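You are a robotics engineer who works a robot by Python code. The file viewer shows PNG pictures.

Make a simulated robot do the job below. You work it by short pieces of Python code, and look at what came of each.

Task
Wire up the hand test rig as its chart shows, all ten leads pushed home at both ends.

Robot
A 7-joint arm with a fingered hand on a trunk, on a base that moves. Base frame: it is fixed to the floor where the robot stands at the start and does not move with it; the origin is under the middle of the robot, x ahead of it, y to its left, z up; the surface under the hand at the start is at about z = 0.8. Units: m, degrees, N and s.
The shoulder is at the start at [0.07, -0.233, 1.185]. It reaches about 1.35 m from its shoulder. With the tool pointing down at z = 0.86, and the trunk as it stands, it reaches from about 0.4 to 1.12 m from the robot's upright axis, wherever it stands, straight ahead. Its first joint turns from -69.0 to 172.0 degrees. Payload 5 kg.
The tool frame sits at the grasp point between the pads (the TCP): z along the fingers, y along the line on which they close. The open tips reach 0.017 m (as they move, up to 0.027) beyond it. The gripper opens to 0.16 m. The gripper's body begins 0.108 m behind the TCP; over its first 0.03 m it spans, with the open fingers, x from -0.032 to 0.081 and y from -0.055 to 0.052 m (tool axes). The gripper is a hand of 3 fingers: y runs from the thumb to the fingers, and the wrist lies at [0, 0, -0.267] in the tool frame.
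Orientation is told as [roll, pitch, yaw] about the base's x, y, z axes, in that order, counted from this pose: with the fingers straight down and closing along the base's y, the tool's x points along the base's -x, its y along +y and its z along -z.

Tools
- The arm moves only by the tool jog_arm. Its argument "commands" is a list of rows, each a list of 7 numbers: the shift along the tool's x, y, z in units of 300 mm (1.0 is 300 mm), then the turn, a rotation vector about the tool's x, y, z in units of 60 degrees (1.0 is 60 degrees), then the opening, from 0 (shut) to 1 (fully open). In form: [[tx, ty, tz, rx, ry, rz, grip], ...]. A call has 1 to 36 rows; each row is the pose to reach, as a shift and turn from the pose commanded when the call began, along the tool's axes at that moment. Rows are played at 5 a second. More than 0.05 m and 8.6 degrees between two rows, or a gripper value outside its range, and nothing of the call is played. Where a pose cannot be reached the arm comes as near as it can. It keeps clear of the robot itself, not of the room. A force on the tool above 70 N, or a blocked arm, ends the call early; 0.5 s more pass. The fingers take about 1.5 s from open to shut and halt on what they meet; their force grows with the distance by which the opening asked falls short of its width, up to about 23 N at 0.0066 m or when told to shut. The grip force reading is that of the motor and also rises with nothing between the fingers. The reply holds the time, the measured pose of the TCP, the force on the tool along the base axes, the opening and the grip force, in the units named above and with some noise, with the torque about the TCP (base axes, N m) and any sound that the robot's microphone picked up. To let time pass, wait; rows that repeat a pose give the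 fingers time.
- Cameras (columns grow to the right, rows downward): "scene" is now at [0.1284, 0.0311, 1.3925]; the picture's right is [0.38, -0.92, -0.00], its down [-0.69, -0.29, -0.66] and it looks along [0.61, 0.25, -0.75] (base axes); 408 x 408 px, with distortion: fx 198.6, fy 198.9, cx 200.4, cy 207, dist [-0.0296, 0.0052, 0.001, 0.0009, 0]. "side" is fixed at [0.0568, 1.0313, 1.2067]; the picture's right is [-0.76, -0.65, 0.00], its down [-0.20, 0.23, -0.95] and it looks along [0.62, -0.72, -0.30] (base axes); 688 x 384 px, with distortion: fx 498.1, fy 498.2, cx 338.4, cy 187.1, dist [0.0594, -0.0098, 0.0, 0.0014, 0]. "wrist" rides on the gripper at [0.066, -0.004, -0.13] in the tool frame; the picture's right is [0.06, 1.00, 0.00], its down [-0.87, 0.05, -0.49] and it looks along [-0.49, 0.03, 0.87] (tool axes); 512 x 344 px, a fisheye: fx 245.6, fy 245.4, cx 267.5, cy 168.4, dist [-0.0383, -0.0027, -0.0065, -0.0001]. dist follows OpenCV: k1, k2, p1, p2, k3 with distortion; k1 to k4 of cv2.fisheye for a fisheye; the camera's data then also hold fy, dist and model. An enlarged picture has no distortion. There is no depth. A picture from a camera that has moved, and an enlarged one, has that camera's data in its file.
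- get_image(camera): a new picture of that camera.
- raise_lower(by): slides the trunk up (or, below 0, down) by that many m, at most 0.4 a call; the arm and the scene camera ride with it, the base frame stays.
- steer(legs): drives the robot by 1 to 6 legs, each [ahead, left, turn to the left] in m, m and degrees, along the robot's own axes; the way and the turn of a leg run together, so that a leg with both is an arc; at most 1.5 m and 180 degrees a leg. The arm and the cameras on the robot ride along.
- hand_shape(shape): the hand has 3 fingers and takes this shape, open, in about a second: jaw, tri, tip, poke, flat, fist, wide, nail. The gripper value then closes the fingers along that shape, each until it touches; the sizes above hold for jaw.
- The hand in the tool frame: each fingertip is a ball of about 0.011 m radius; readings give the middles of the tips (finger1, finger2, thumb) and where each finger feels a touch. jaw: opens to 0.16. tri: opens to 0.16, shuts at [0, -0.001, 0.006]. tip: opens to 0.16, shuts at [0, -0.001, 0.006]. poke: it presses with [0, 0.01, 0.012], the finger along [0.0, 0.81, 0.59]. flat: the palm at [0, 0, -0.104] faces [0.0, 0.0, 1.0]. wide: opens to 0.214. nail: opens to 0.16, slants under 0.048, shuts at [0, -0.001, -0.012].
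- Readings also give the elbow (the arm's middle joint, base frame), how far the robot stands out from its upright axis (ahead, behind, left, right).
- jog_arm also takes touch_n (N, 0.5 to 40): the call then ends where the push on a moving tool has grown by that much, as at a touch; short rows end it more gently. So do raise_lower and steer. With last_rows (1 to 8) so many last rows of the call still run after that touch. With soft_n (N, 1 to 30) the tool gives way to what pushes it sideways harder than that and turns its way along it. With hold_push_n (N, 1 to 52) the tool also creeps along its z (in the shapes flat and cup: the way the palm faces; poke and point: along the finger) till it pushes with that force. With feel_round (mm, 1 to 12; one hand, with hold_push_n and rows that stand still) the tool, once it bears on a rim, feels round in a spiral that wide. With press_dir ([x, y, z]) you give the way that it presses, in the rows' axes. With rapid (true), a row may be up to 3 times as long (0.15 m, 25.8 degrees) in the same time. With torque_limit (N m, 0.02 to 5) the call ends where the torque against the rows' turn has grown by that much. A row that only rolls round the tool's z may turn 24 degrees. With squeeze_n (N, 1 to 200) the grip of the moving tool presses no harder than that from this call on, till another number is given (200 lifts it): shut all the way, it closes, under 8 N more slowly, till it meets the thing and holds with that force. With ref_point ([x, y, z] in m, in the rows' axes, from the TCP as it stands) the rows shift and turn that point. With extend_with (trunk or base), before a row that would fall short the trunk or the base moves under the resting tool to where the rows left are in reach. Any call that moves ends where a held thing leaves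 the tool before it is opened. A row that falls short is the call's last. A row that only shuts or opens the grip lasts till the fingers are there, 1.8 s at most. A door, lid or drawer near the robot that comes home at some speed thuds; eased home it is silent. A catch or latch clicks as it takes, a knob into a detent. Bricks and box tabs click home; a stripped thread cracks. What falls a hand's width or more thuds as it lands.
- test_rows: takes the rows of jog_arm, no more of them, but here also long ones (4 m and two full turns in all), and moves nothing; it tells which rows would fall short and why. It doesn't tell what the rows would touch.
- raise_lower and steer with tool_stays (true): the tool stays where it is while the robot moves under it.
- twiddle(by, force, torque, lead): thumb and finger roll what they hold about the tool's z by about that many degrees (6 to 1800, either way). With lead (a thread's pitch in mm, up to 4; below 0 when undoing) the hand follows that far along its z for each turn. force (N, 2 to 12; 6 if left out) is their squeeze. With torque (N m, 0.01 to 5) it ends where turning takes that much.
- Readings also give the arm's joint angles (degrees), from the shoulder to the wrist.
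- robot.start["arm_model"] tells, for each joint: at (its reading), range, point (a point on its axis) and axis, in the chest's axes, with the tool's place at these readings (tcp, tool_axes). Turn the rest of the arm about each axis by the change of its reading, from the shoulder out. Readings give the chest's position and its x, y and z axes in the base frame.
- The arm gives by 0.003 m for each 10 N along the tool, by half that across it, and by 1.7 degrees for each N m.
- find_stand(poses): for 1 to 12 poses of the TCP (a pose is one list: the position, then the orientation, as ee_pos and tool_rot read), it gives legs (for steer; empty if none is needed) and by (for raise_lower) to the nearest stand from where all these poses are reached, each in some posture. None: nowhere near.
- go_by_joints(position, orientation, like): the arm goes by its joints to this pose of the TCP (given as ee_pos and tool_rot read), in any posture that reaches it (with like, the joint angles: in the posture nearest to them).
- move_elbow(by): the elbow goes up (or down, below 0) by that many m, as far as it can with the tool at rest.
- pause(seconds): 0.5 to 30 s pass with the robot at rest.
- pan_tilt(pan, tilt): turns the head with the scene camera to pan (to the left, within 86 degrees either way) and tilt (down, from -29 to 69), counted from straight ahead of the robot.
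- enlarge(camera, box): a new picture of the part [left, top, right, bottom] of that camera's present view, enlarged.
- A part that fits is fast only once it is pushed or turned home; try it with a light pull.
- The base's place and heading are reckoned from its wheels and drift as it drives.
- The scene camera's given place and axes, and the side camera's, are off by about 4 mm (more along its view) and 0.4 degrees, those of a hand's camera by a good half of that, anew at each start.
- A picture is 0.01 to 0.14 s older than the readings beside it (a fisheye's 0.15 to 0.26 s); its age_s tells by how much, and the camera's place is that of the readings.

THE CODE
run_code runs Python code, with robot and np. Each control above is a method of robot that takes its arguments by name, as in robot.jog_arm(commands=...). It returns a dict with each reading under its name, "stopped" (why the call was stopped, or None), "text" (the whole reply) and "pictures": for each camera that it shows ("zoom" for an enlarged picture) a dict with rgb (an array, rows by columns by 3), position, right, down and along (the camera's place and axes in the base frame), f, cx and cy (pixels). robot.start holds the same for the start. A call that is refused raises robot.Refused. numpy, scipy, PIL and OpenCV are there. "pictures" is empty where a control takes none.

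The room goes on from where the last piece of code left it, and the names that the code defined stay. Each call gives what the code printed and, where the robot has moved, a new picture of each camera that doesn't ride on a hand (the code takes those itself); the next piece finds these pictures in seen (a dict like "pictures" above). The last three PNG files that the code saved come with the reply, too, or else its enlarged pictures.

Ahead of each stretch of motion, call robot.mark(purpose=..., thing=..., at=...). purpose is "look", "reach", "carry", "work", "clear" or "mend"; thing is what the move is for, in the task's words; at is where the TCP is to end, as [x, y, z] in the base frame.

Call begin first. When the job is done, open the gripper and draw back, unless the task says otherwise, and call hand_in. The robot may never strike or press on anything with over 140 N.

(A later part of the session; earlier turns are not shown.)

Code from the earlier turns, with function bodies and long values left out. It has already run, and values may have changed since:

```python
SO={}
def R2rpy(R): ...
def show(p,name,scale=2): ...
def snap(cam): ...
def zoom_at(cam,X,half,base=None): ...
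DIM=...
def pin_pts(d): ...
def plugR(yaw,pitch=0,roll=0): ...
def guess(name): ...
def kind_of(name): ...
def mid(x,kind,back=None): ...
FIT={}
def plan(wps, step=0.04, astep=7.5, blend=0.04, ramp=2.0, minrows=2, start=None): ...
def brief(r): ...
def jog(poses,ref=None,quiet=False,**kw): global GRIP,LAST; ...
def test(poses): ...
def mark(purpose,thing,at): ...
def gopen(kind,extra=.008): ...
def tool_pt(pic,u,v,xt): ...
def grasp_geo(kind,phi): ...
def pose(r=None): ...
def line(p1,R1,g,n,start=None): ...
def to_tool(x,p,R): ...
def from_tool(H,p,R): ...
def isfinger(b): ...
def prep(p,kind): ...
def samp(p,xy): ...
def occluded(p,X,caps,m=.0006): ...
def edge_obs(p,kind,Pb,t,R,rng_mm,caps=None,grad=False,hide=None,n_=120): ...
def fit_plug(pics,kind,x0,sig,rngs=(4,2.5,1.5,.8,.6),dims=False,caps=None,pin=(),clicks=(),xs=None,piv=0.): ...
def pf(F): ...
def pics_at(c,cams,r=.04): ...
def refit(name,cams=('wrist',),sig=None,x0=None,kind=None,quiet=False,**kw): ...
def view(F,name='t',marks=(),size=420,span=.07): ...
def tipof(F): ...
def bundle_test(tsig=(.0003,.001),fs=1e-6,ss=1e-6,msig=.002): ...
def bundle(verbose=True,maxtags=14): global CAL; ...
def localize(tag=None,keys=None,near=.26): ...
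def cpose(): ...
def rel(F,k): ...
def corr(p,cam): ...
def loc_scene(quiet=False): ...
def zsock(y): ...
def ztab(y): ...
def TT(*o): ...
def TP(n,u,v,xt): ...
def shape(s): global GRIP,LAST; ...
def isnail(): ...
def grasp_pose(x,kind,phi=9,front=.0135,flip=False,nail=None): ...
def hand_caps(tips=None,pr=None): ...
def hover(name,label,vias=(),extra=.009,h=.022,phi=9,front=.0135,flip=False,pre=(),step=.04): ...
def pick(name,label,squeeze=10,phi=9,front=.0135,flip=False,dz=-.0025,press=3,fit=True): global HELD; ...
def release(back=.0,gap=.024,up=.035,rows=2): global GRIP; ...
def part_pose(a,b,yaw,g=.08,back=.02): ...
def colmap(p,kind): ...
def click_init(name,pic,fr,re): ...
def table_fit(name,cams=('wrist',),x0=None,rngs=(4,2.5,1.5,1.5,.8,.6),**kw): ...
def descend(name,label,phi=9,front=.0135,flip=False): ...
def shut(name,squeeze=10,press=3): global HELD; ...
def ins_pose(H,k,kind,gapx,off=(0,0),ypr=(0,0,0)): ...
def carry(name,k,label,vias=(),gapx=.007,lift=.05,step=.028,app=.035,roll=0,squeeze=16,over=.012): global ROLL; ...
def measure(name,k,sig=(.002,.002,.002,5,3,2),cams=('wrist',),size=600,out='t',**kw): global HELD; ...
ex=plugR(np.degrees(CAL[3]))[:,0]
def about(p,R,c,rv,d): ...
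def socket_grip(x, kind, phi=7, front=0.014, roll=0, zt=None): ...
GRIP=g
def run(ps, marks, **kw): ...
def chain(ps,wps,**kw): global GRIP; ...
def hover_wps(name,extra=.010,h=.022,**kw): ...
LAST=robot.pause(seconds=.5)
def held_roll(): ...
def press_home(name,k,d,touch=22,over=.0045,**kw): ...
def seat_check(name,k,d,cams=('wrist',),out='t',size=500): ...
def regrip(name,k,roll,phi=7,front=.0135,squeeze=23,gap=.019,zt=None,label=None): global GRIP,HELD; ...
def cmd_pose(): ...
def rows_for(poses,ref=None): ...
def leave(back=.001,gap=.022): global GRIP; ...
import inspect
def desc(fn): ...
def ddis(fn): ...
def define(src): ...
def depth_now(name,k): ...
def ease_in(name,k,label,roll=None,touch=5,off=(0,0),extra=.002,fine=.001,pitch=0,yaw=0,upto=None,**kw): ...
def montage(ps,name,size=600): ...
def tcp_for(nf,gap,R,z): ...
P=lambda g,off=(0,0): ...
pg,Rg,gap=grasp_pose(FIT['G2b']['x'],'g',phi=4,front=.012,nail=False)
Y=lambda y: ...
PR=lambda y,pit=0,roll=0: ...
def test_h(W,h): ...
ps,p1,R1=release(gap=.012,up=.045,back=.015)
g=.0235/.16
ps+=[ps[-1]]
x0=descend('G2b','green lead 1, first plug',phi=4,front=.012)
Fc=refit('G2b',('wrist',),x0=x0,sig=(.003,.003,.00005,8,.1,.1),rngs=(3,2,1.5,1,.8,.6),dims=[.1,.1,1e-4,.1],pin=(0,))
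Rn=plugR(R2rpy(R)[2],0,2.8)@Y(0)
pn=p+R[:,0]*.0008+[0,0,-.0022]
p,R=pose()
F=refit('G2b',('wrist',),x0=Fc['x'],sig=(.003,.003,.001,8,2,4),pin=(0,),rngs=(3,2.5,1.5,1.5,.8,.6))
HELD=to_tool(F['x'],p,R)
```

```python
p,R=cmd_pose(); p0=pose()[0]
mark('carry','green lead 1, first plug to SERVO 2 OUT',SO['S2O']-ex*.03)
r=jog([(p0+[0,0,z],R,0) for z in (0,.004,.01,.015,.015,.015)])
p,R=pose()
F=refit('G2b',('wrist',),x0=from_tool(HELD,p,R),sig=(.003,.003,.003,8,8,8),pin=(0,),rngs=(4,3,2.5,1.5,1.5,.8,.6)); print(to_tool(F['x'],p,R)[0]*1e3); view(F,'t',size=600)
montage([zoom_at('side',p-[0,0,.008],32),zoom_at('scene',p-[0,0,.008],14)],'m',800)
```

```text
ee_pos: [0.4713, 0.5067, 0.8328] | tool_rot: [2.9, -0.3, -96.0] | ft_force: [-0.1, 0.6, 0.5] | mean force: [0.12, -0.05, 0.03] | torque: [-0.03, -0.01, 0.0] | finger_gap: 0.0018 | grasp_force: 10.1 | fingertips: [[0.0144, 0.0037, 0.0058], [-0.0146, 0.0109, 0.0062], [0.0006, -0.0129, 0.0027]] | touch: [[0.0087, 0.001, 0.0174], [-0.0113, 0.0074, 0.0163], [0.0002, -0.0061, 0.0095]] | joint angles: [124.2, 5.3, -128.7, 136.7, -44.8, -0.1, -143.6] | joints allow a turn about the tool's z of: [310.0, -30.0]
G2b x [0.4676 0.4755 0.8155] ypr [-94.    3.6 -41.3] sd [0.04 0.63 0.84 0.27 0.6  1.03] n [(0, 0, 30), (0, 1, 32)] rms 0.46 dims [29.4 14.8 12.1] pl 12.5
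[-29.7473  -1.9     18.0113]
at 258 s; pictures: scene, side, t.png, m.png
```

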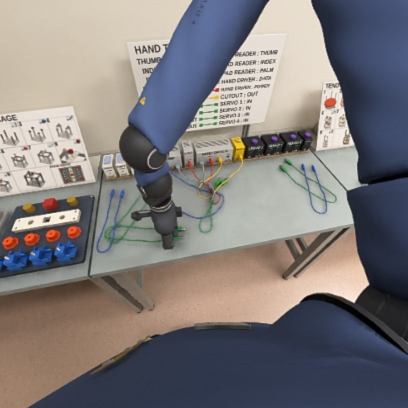

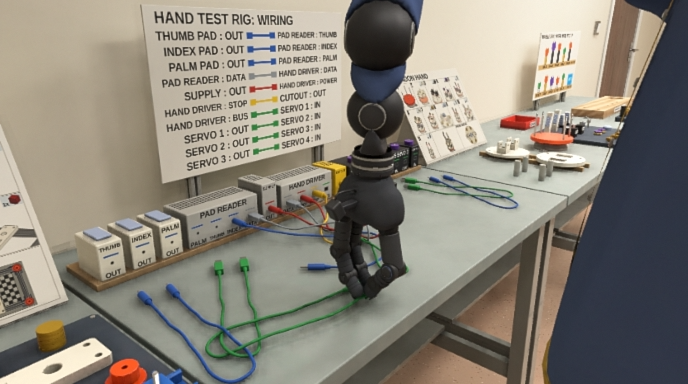

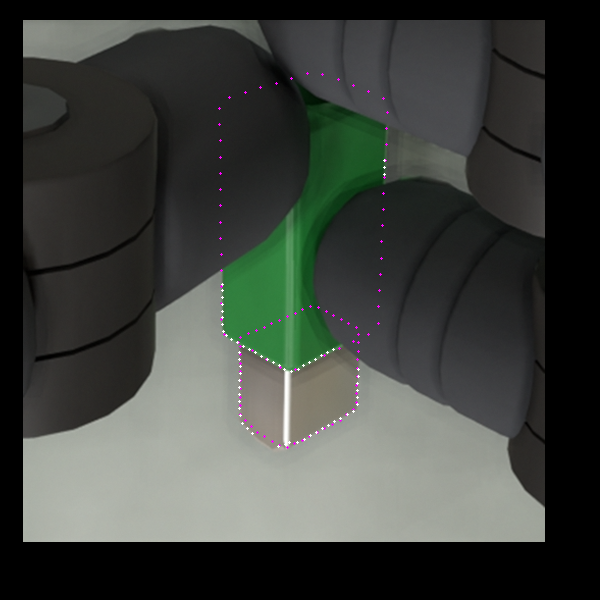

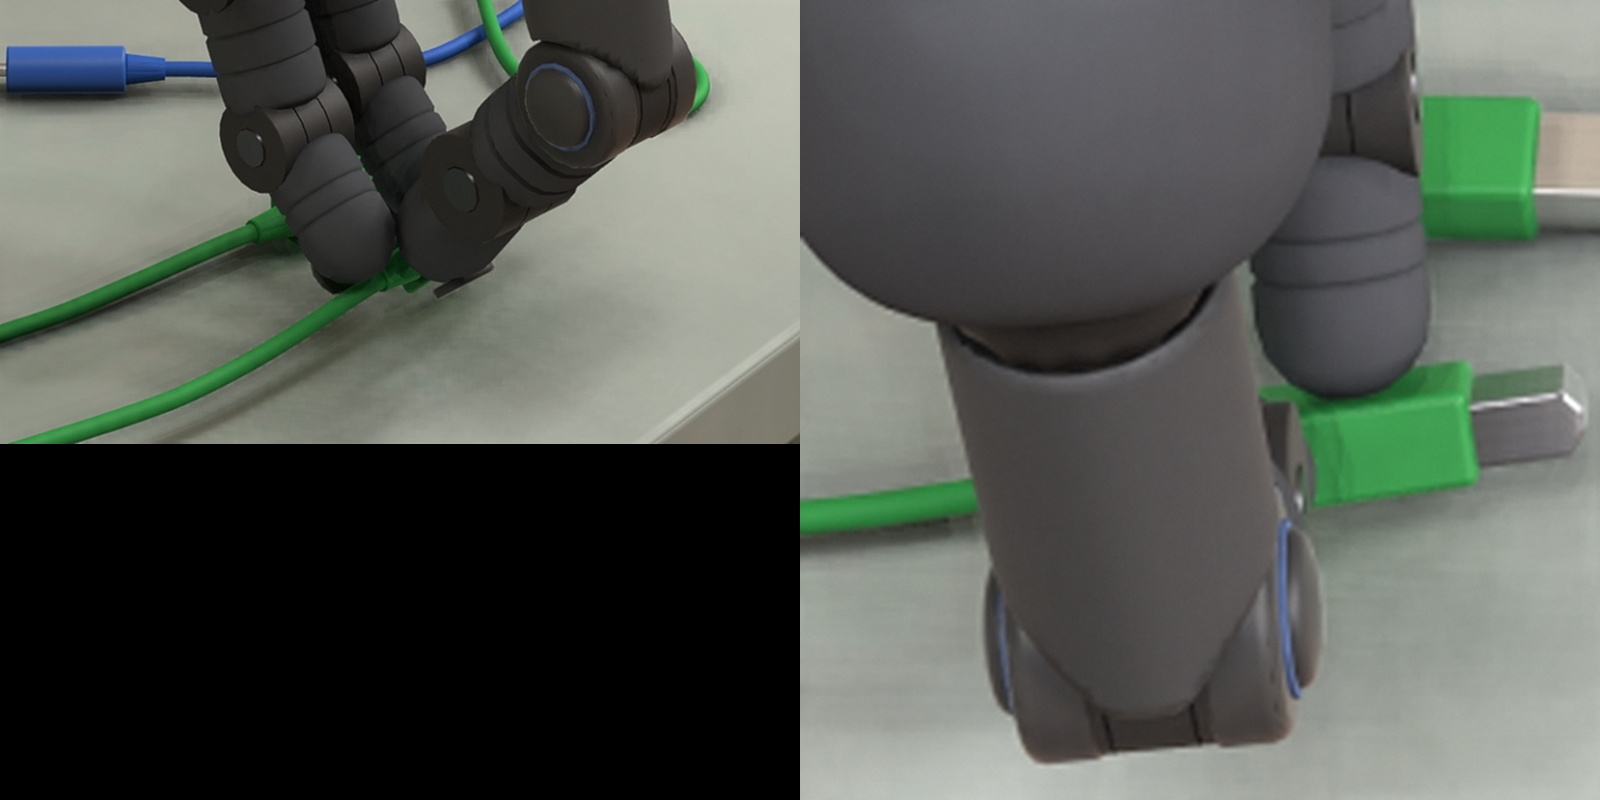

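```python
p,R=pose(); yw=R2rpy(R)[2]; zt=ztab(.5)
Ra_=plugR(yw,0,9)@Y(0); Rb_=Y(yw)
mark('mend','green lead 1, first plug',[p[0],p[1],zt+.021])
q=p.copy(); q[2]=zt+.028
q2=q.copy(); q2[2]=zt+.0225
ps=[(q,Ra_,0),(q,Ra_,.012/.16),(q,Ra_,.026/.16),(q2+[.002,0,.001],plugR(yw,0,3)@Y(0),.036/.16),(q2+[.005,0,-.001],Rb_,.05/.16),(q2+[.008,0,-.001],Rb_,.066/.16),(q2+[.008,0,.006],Rb_,.066/.16),(q2+[.004,0,.022],Rb_,.07/.16)]
r=jog(ps)
shape('nail')
FIT['G2b']['x']=np.array([.466,.477,.8046,-98,0,0]); print(color_init('G2b','wrist',np.array([.468,.49,.805]),r=.04))
F=table_fit('G2b',cams=('wrist',)); view(F,'t',size=500); show(snap('wrist'),'w',2)
```

```text
ee_pos: [0.4747, 0.5048, 0.8455] | tool_rot: [0.6, 0.1, -96.0] | ft_force: [-0.1, 0.2, -1.5] | torque: [0.0, 0.01, 0.02] | finger_gap: 0.07 | grasp_force: 0.1 | fingertips: [[0.0149, 0.0451, 0.005], [-0.0158, 0.0462, 0.0058], [-0.0004, -0.0474, 0.0048]] | joint angles: [124.6, 7.5, -128.2, 135.7, -44.4, 3.3, -145.9] | joints allow a turn about the tool's z of: [320.0, -20.0]
[   0.4654    0.4807    0.8052 -101.7192    0.        0.    ]
G2b x [0.4648 0.4791 0.805 ] ypr [-101.8    0.     0. ] sd [0.05 0.09 0.16 0.12 0.1  0.19] n [(0, 0, 107)] rms 0.10 dims [29.4 14.8 12.1] pl 12.5
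at 261 s; pictures: scene, side, t.png, w.png
```

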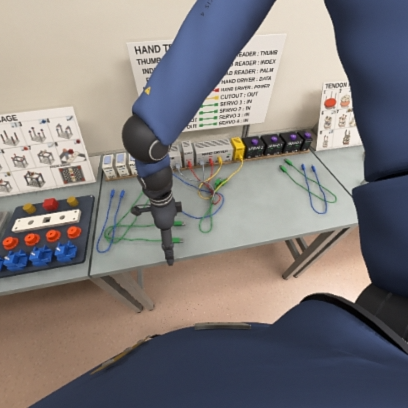

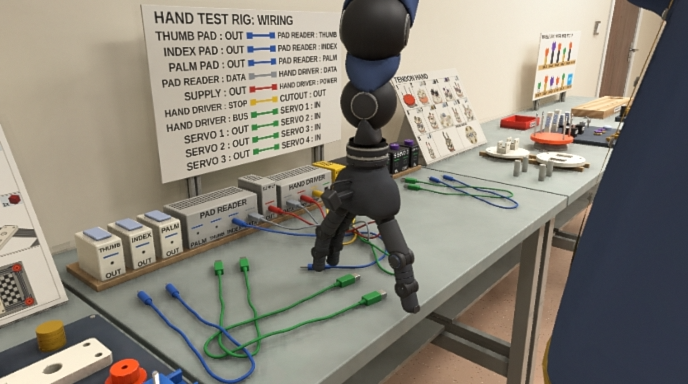

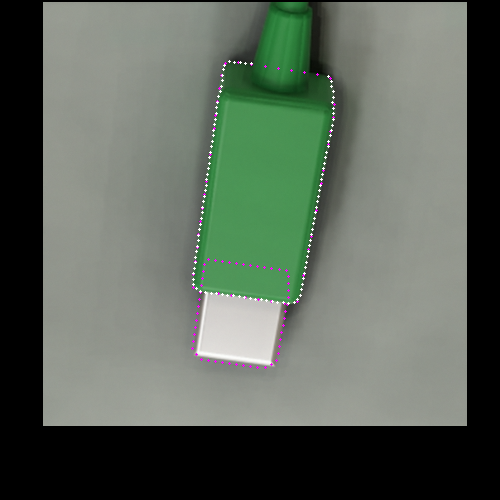

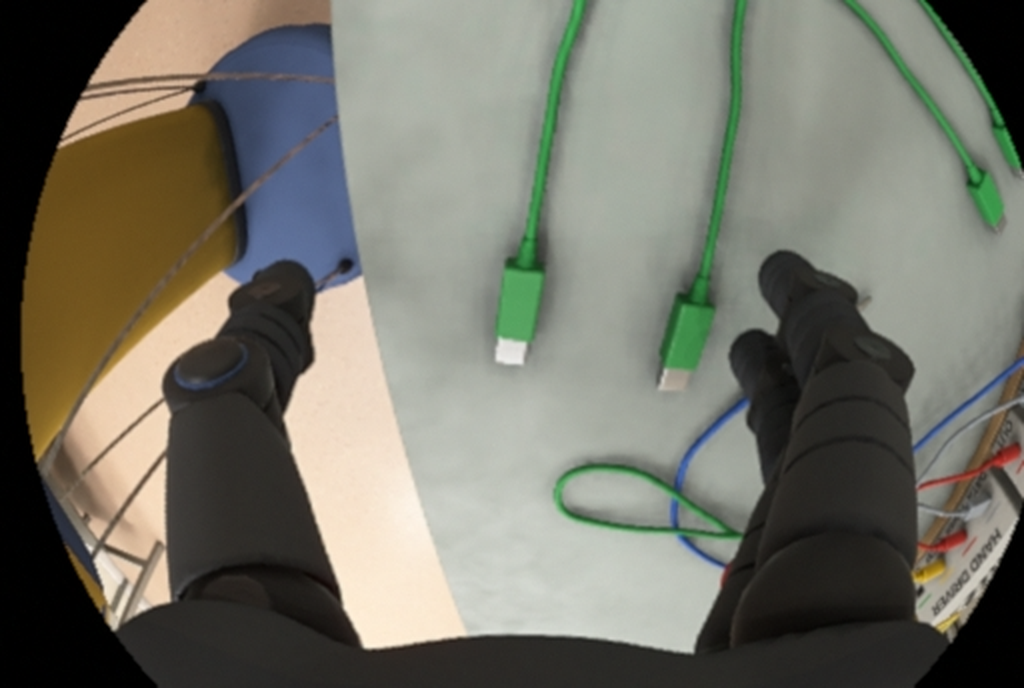

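```python
define('''
def gpose(x,delta=.0045,phi=1.,front=.012):
    R=rpy2R([0,0,x[3]+phi]); c=mid(x,'g',front+.0075); c[2]=x[2]-DIM['g']['h']/2+delta
    return c-R@[-.0075,-.0012,0],R
def free_fit(name,x0=None,cams=('wrist',),**kw):
    k=kind_of(name)
    return refit(name,cams,x0=FIT[name]['x'] if x0 is None else x0,sig=(.004,.004,.002,8,.1,.1),rngs=(3,2,1.5,1,.8,.6),**kw)
''')
pg,Rg=gpose(F['x']); g=.0245/.16; p,R=pose()
mark('reach','green lead 1, first plug',pg)
ps=[(p+(pg-p)*[t,t,0]+[0,0,-dz],Rg if t>.5 else R,gg) for t,dz,gg in ((.2,0,.85),(.4,0,.7),(.6,.001,.55),(.8,.003,.4),(1,.006,.28),(1,.012,.2),(1,.02,g),(1,.028,g))]
ps+=[(pg+[0,0,.007],Rg,g),(pg+[0,0,.001],Rg,g),(pg+[0,0,.001],Rg,g),(pg+[0,0,.001],Rg,g)]
r=jog(ps)
F=free_fit('G2b'); print(to_tool(F['x'],*pose())[0]*1e3); view(F,'t',size=600)
montage([zoom_at('side',pg,32),zoom_at('scene',pg,14)],'m',800)
```

```text
ee_pos: [0.4714, 0.505, 0.8059] | tool_rot: [-0.2, -0.4, -100.8] | ft_force: [-0.3, -0.5, 0.0] | mean force: [-0.22, -0.23, -0.21] | torque: [-0.01, 0.02, -0.01] | finger_gap: 0.0241 | grasp_force: 0.1 | fingertips: [[0.0133, 0.0232, -0.0116], [-0.0146, 0.0215, -0.0127], [0.0, -0.0246, -0.0133]] | joint angles: [120.8, 5.9, -130.1, 134.6, -44.0, 0.3, -141.5] | joints allow a turn about the tool's z of: [310.0, -30.0]
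G2b x [0.4647 0.4779 0.805 ] ypr [-101.8   -0.     0. ] sd [0.05 0.15 0.21 0.12 0.1  0.1 ] n [(0, 0, 106)] rms 0.11 dims [29.4 14.8 12.1] pl 12.5
[-27.5182  -0.6295   0.4616]
at 266 s; pictures: scene, side, t.png, m.png
```

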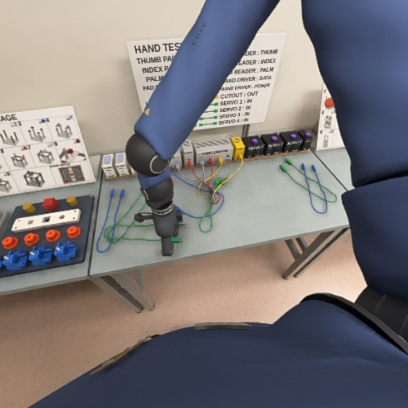

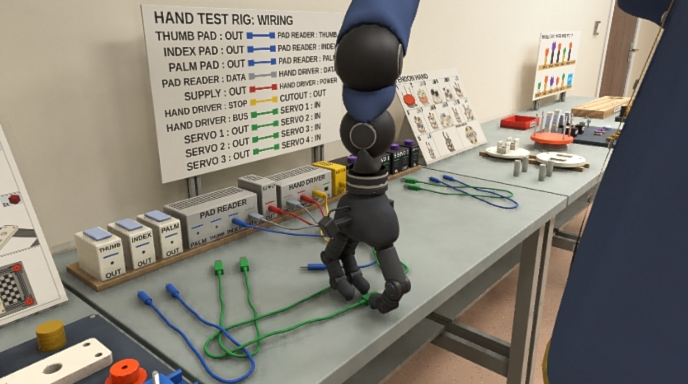

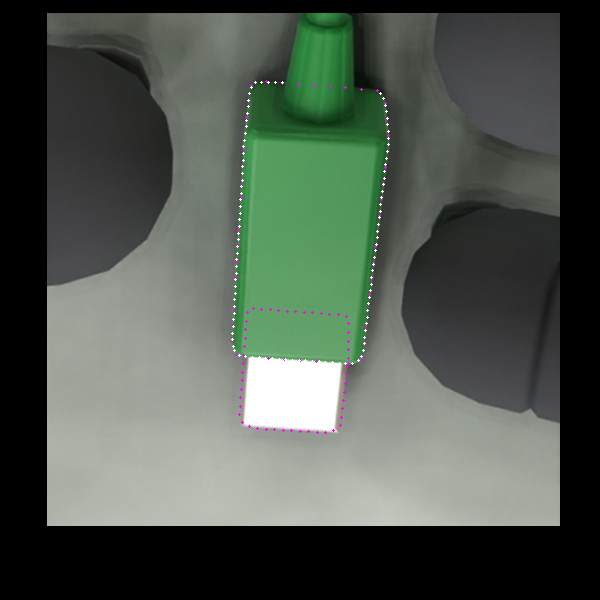

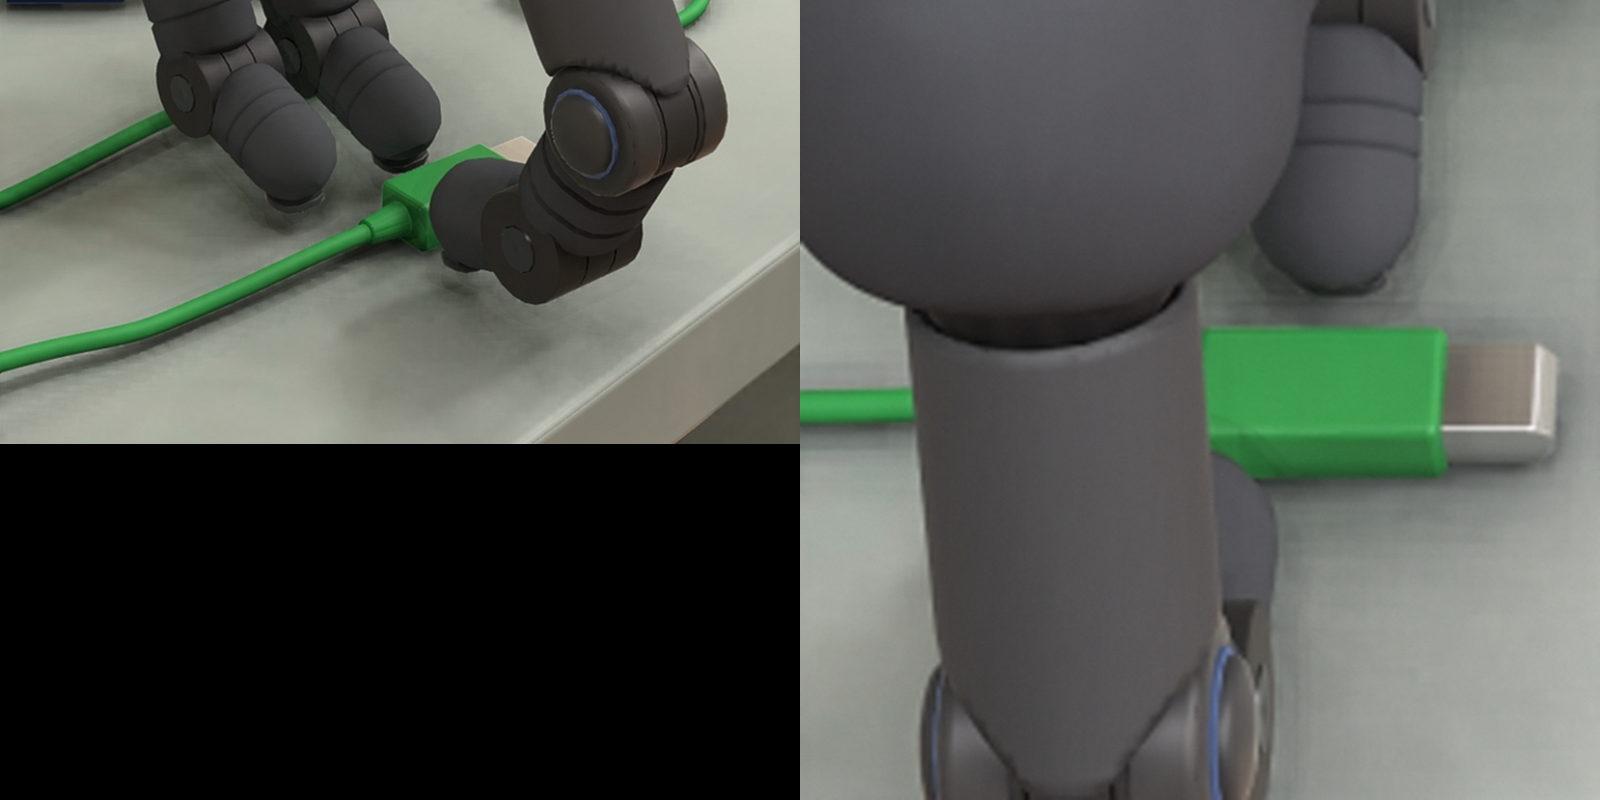

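```python
p,R=pose(); h=to_tool(F['x'],p,R)[0]; q=p+R@[h[0]+.027,h[1]+.0015,h[2]+.0026]
mark('reach','green lead 1, first plug',q)
r=jog([(q,R,GRIP*.9),(q,R,0),(q,R,0)],squeeze_n=9)
mark('carry','green lead 1, first plug to SERVO 2 OUT',SO['S2O']-ex*.03)
p,R=pose(); x=F['x'].copy(); HELD=to_tool(x,p,R)
r=jog([(p+[0,0,z],R,0) for z in (.003,.009,.015,.015,.015)])
p,R=pose()
F=refit('G2b',('wrist',),x0=from_tool(HELD,p,R),sig=(.003,.003,.003,8,8,8),pin=(0,),rngs=(4,3,2.5,1.5,1.5,.8,.6)); print(to_tool(F['x'],p,R)[0]*1e3); view(F,'t',size=600)
montage([zoom_at('side',p-[0,0,.0],32),zoom_at('scene',p-[0,0,.0],14)],'m',800)
```

```text
ee_pos: [0.4721, 0.5051, 0.8032] | tool_rot: [-0.2, -0.3, -100.8] | ft_force: [0.7, 1.5, 0.1] | mean force: [-0.08, 0.06, 0.77] | torque: [0.0, 0.0, -0.02] | finger_gap: 0.0075 | grasp_force: 8.2 | fingertips: [[0.0159, 0.011, -0.0107], [-0.0149, 0.0148, -0.012], [0.0001, -0.0188, -0.0134]] | touch: [[0.0085, 0.0019, -0.0018], [-0.015, 0.0059, -0.0087], [-0.0005, -0.0091, -0.0091]] | joint angles: [119.3, 6.7, -129.3, 134.3, -45.6, -0.3, -142.0] | joints allow a turn about the tool's z of: [310.0, -30.0]
  ee_pos: [0.4731, 0.5051, 0.8174] | tool_rot: [-0.2, -0.3, -100.8] | ft_force: [-0.2, 0.0, -0.1] | mean force: [-0.03, -0.21, 0.08] | torque: [0.01, 0.01, 0.0] | finger_gap: 0.0059 | grasp_force: 8.7 | fingertips: [[0.0149, 0.0104, -0.0113], [-0.0145, 0.0144, -0.0118], [-0.0001, -0.0166, -0.0142]] | touch: [[0.009, 0.0027, -0.0032], [-0.0136, 0.0062, -0.0088], [-0.0032, -0.0078, -0.0071]] | joint angles: [120.7, 7.4, -128.4, 134.7, -45.9, 1.3, -141.8] | joints allow a turn about the tool's z of: [310.0, -30.0]
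G2b x [0.4651 0.4784 0.8183] ypr [-106.1   -1.6   -2. ] sd [0.07 0.26 0.33 0.16 0.47 0.52] n [(0, 0, 49), (0, 1, 27)] rms 0.27 dims [29.4 14.8 12.1] pl 12.5
[-26.5566  -4.2386  -2.4795]
at 269 s; pictures: scene, side, t.png, m.png
```

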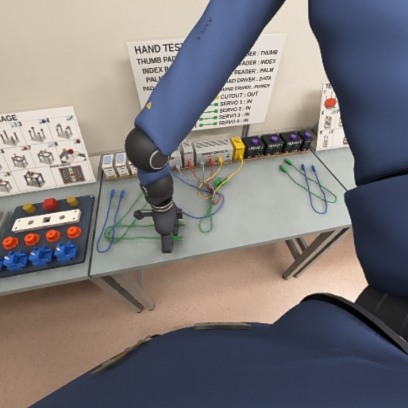

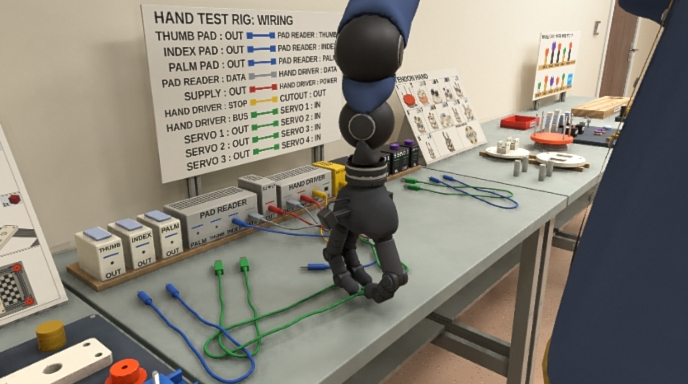

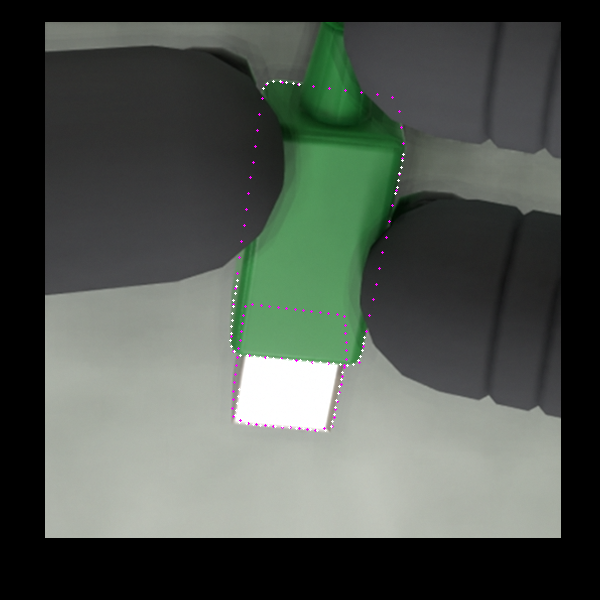

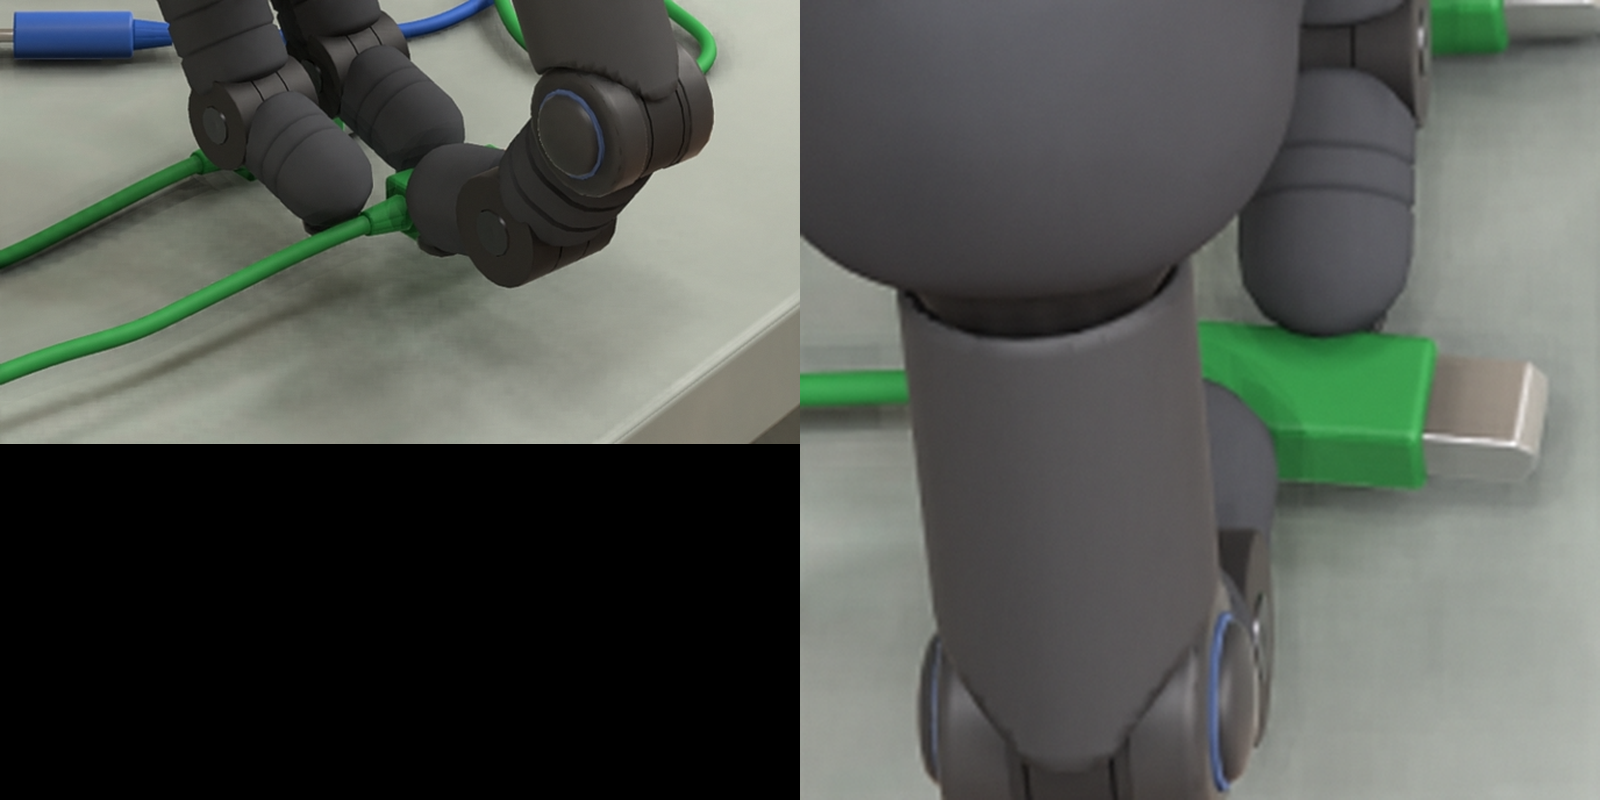

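```python
HELD=to_tool(F['x'],*pose())
ps=plan([(np.array([.476,.52,.90]),Y(255),0),(np.array([.50,.60,1.0]),Y(215),0),(np.array([.52,.665,1.10]),Y(165),0),(np.array([.525,.68,1.175]),Y(130),0)],step=.022,astep=7,blend=.04,ramp=3); ps+=[ps[-1]]
print(len(ps),test(ps)[:30])
r=run(ps,{0:('carry','green lead 1, first plug: draw the lead out of the weave',ps[-1][0])})
p,R=pose()
F=refit('G2b',('wrist',),x0=from_tool(HELD,p,R),sig=(.003,.003,.003,8,8,8),pin=(0,),rngs=(4,3,2.5,1.5,1.5,.8,.6)); print(to_tool(F['x'],p,R)[0]*1e3,r['touch'])
montage([zoom_at('side',np.array([.56,.65,.93]),(170,150)),zoom_at('scene',np.array([.58,.62,.85]),60)],'m',900)
```

```text
26 every row is in reach
fingerti
at [0.526, 0.6813, 1.1758] [0.1, -0.3, 130.0] [0.3, 0.0, 0.0] [137.4, 5.1, -100.4, 110.3, -65.3, 42.0, -19.5] [[0.0149, 0.0104, -0.0113], [-0.0145, 0.0144, -0.0118], [-0.0001, -0.0166, -0.0142]]
G2b x [0.5127 0.7021 1.1791] ypr [124.8  -3.2  -1. ] sd [0.18 0.22 0.35 0.15 0.47 0.56] n [(0, 0, 52), (0, 1, 27)] rms 0.35 dims [29.4 14.8 12.1] pl 12.5
[-25.9735  -4.3728  -3.1789] [[0.0098, 0.0028, -0.0019], [-0.0141, 0.006, -0.0087], [-0.0026, -0.008, -0.0069]]
at 275 s; pictures: scene, side, m.png
```

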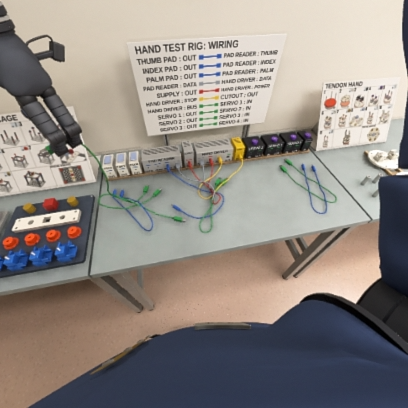

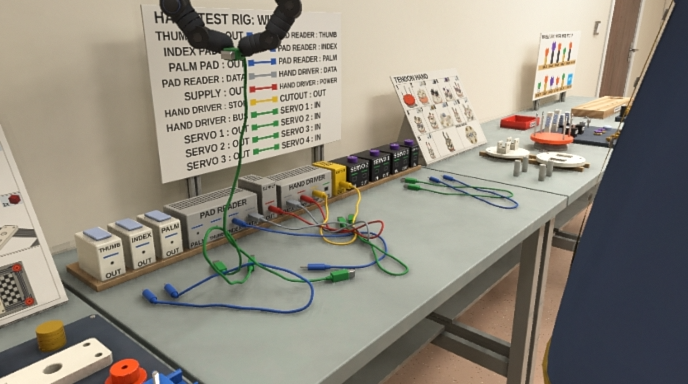

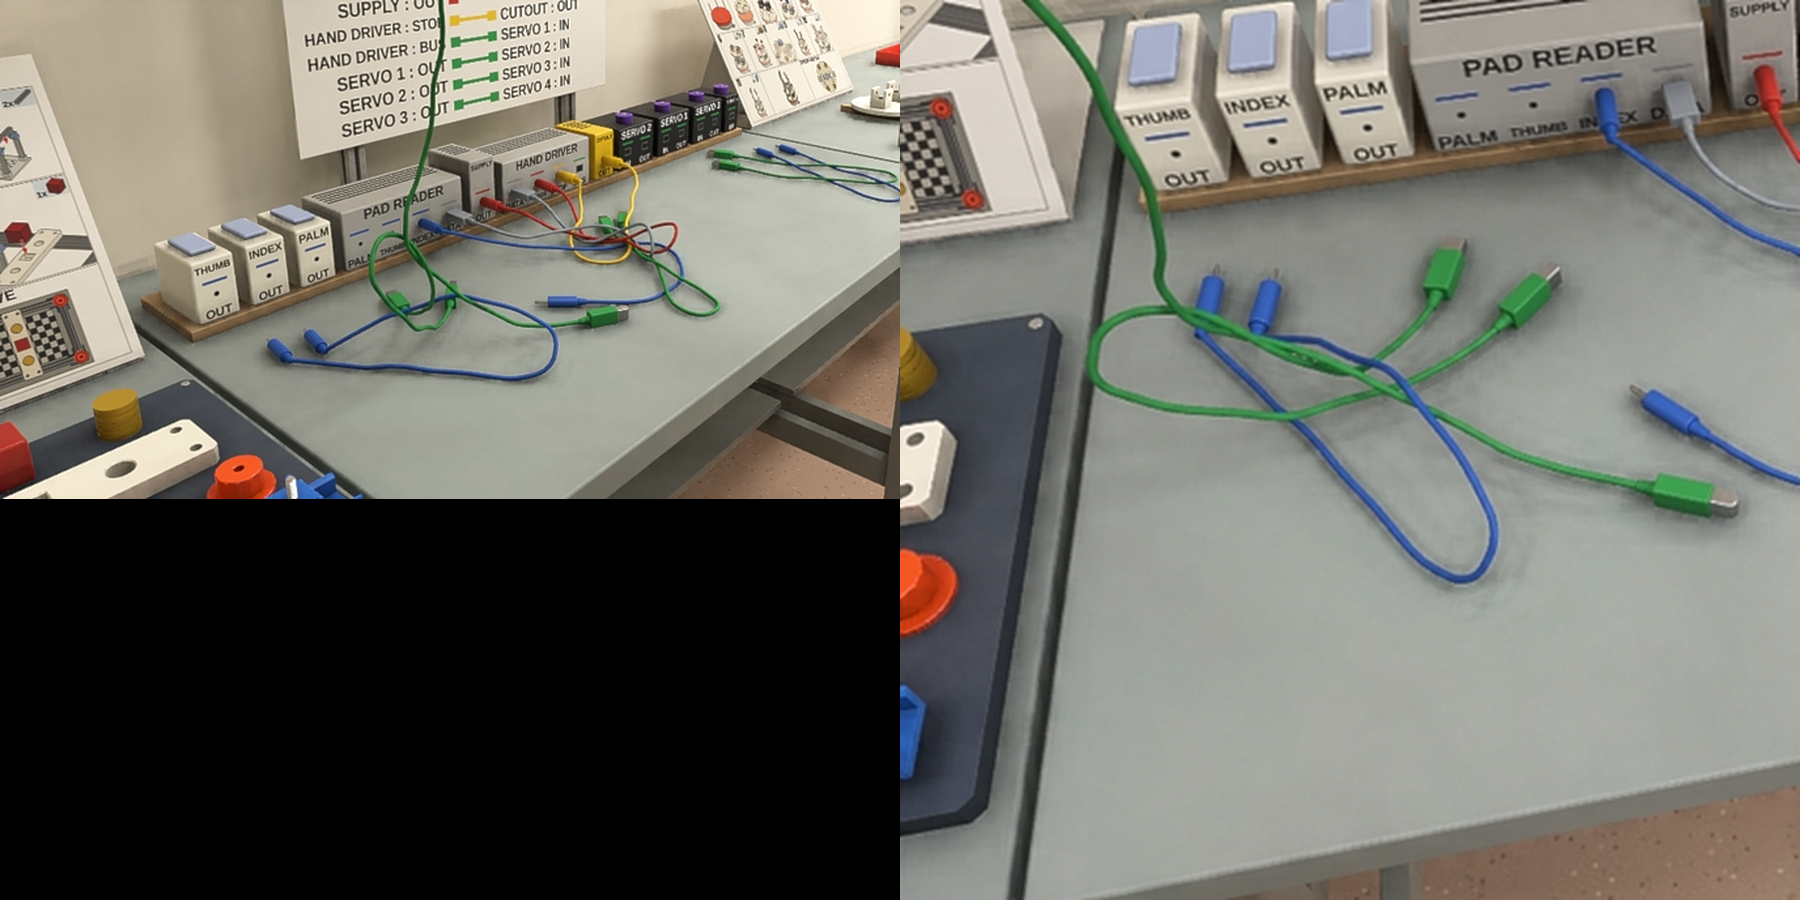

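```python
mark('carry','green lead 1, first plug: draw the lead out of the weave',pose()[0]+[0,0,.26])
r=robot.raise_lower(by=.26); LAST=r; brief(r)
montage([zoom_at('side',np.array([.56,.65,.98]),(170,170)),zoom_at('scene',np.array([.58,.62,.85]),60)],'m',900)
```

```text
ee_pos: [0.5245, 0.6814, 1.4345] | tool_rot: [0.1, -0.3, 130.1] | ft_force: [0.1, -0.1, -0.9] | torque: [0.0, 0.01, -0.01] | finger_gap: 0.0058 | grasp_force: 9.1 | fingertips: [[0.015, 0.0106, -0.0112], [-0.0145, 0.0144, -0.0118], [-0.0001, -0.0166, -0.0142]] | touch: [[0.0097, 0.0033, -0.0022], [-0.0139, 0.0069, -0.0089], [-0.0025, -0.0082, -0.0076]] | joint angles: [137.6, 5.1, -100.6, 110.4, -65.0, 42.0, -19.4]
at 279 s; pictures: scene, side, m.png
```

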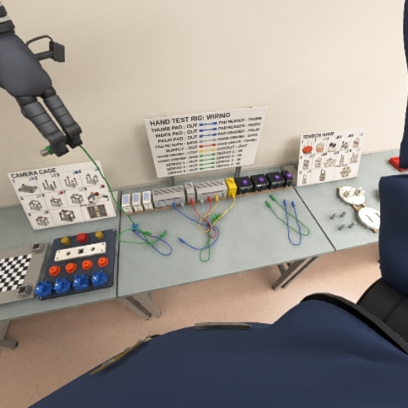

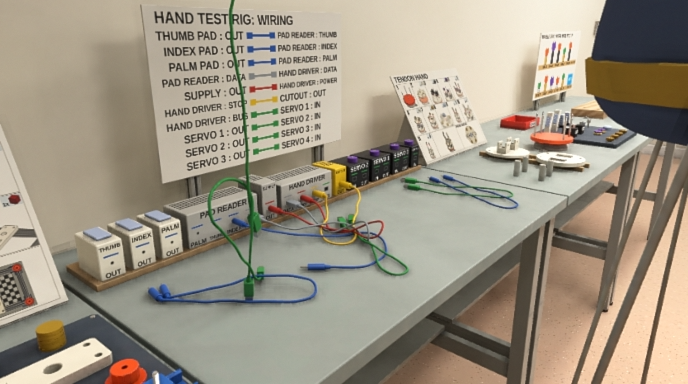

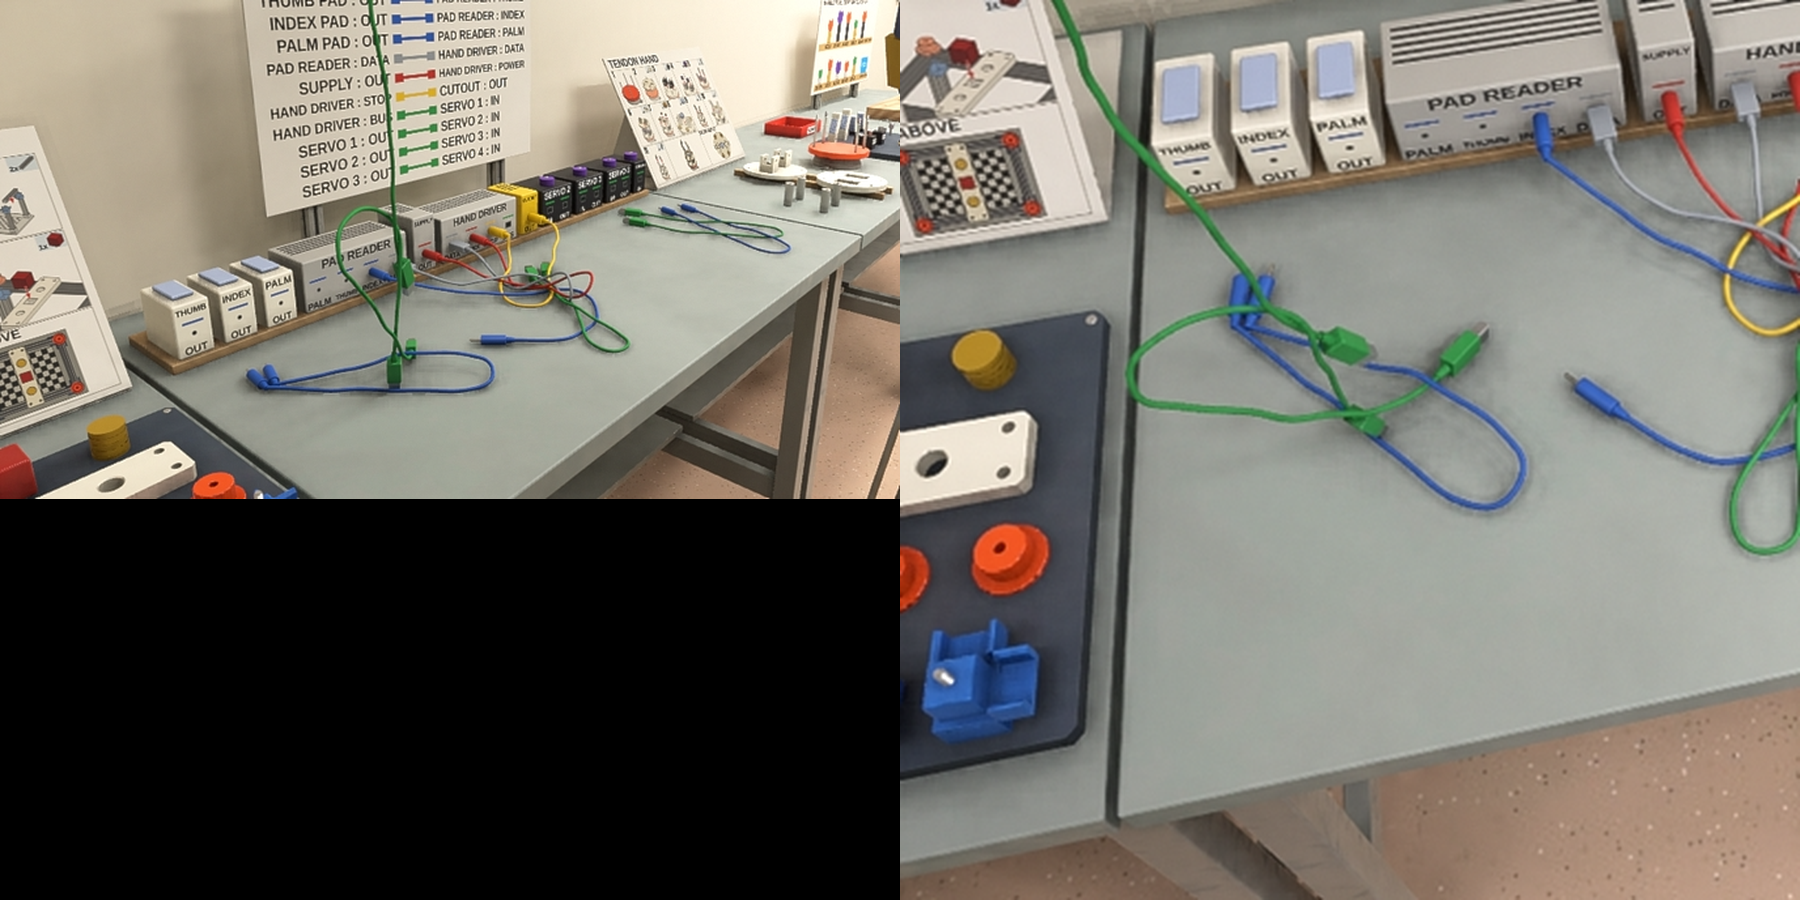

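```python
b=snap('side')
p1=corr(robot.enlarge(camera='side',box=[195,160,295,310])['pictures']['zoom'],'side') if False else None
ddis('zoom_at')
define('''
def zbox(cam,box):
    return corr(cam,robot.enlarge(camera=cam,box=list(box))['pictures']['zoom'])
''')
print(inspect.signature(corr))
```

```text
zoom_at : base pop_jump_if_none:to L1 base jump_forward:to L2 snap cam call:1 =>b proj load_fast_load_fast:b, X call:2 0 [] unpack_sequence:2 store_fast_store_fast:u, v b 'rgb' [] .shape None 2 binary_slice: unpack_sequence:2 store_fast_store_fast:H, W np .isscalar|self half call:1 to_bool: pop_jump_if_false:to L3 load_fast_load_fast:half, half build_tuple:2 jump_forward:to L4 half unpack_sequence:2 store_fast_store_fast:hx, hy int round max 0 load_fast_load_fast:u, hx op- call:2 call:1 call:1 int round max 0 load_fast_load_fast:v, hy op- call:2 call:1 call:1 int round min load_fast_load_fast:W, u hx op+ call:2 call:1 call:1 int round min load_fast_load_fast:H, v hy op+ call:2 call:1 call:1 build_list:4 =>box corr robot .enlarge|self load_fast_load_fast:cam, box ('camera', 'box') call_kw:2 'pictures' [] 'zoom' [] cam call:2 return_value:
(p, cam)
at 280 s; pictures: none, as the robot has not moved
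```

```python
define('''
def zbox(cam,box):
    return corr(robot.enlarge(camera=cam,box=list(box))['pictures']['zoom'],cam)
''')
a=zbox('side',[195,165,295,310]); show(a,'k',1000/np.shape(a['rgb'])[0])
b=zbox('scene',[112,210,172,260]); show(b,'k2',1000/np.shape(b['rgb'])[1])
show(snap('wrist'),'w',2)
```

```text
at 280 s; pictures: k.png, k2.png, w.png
```

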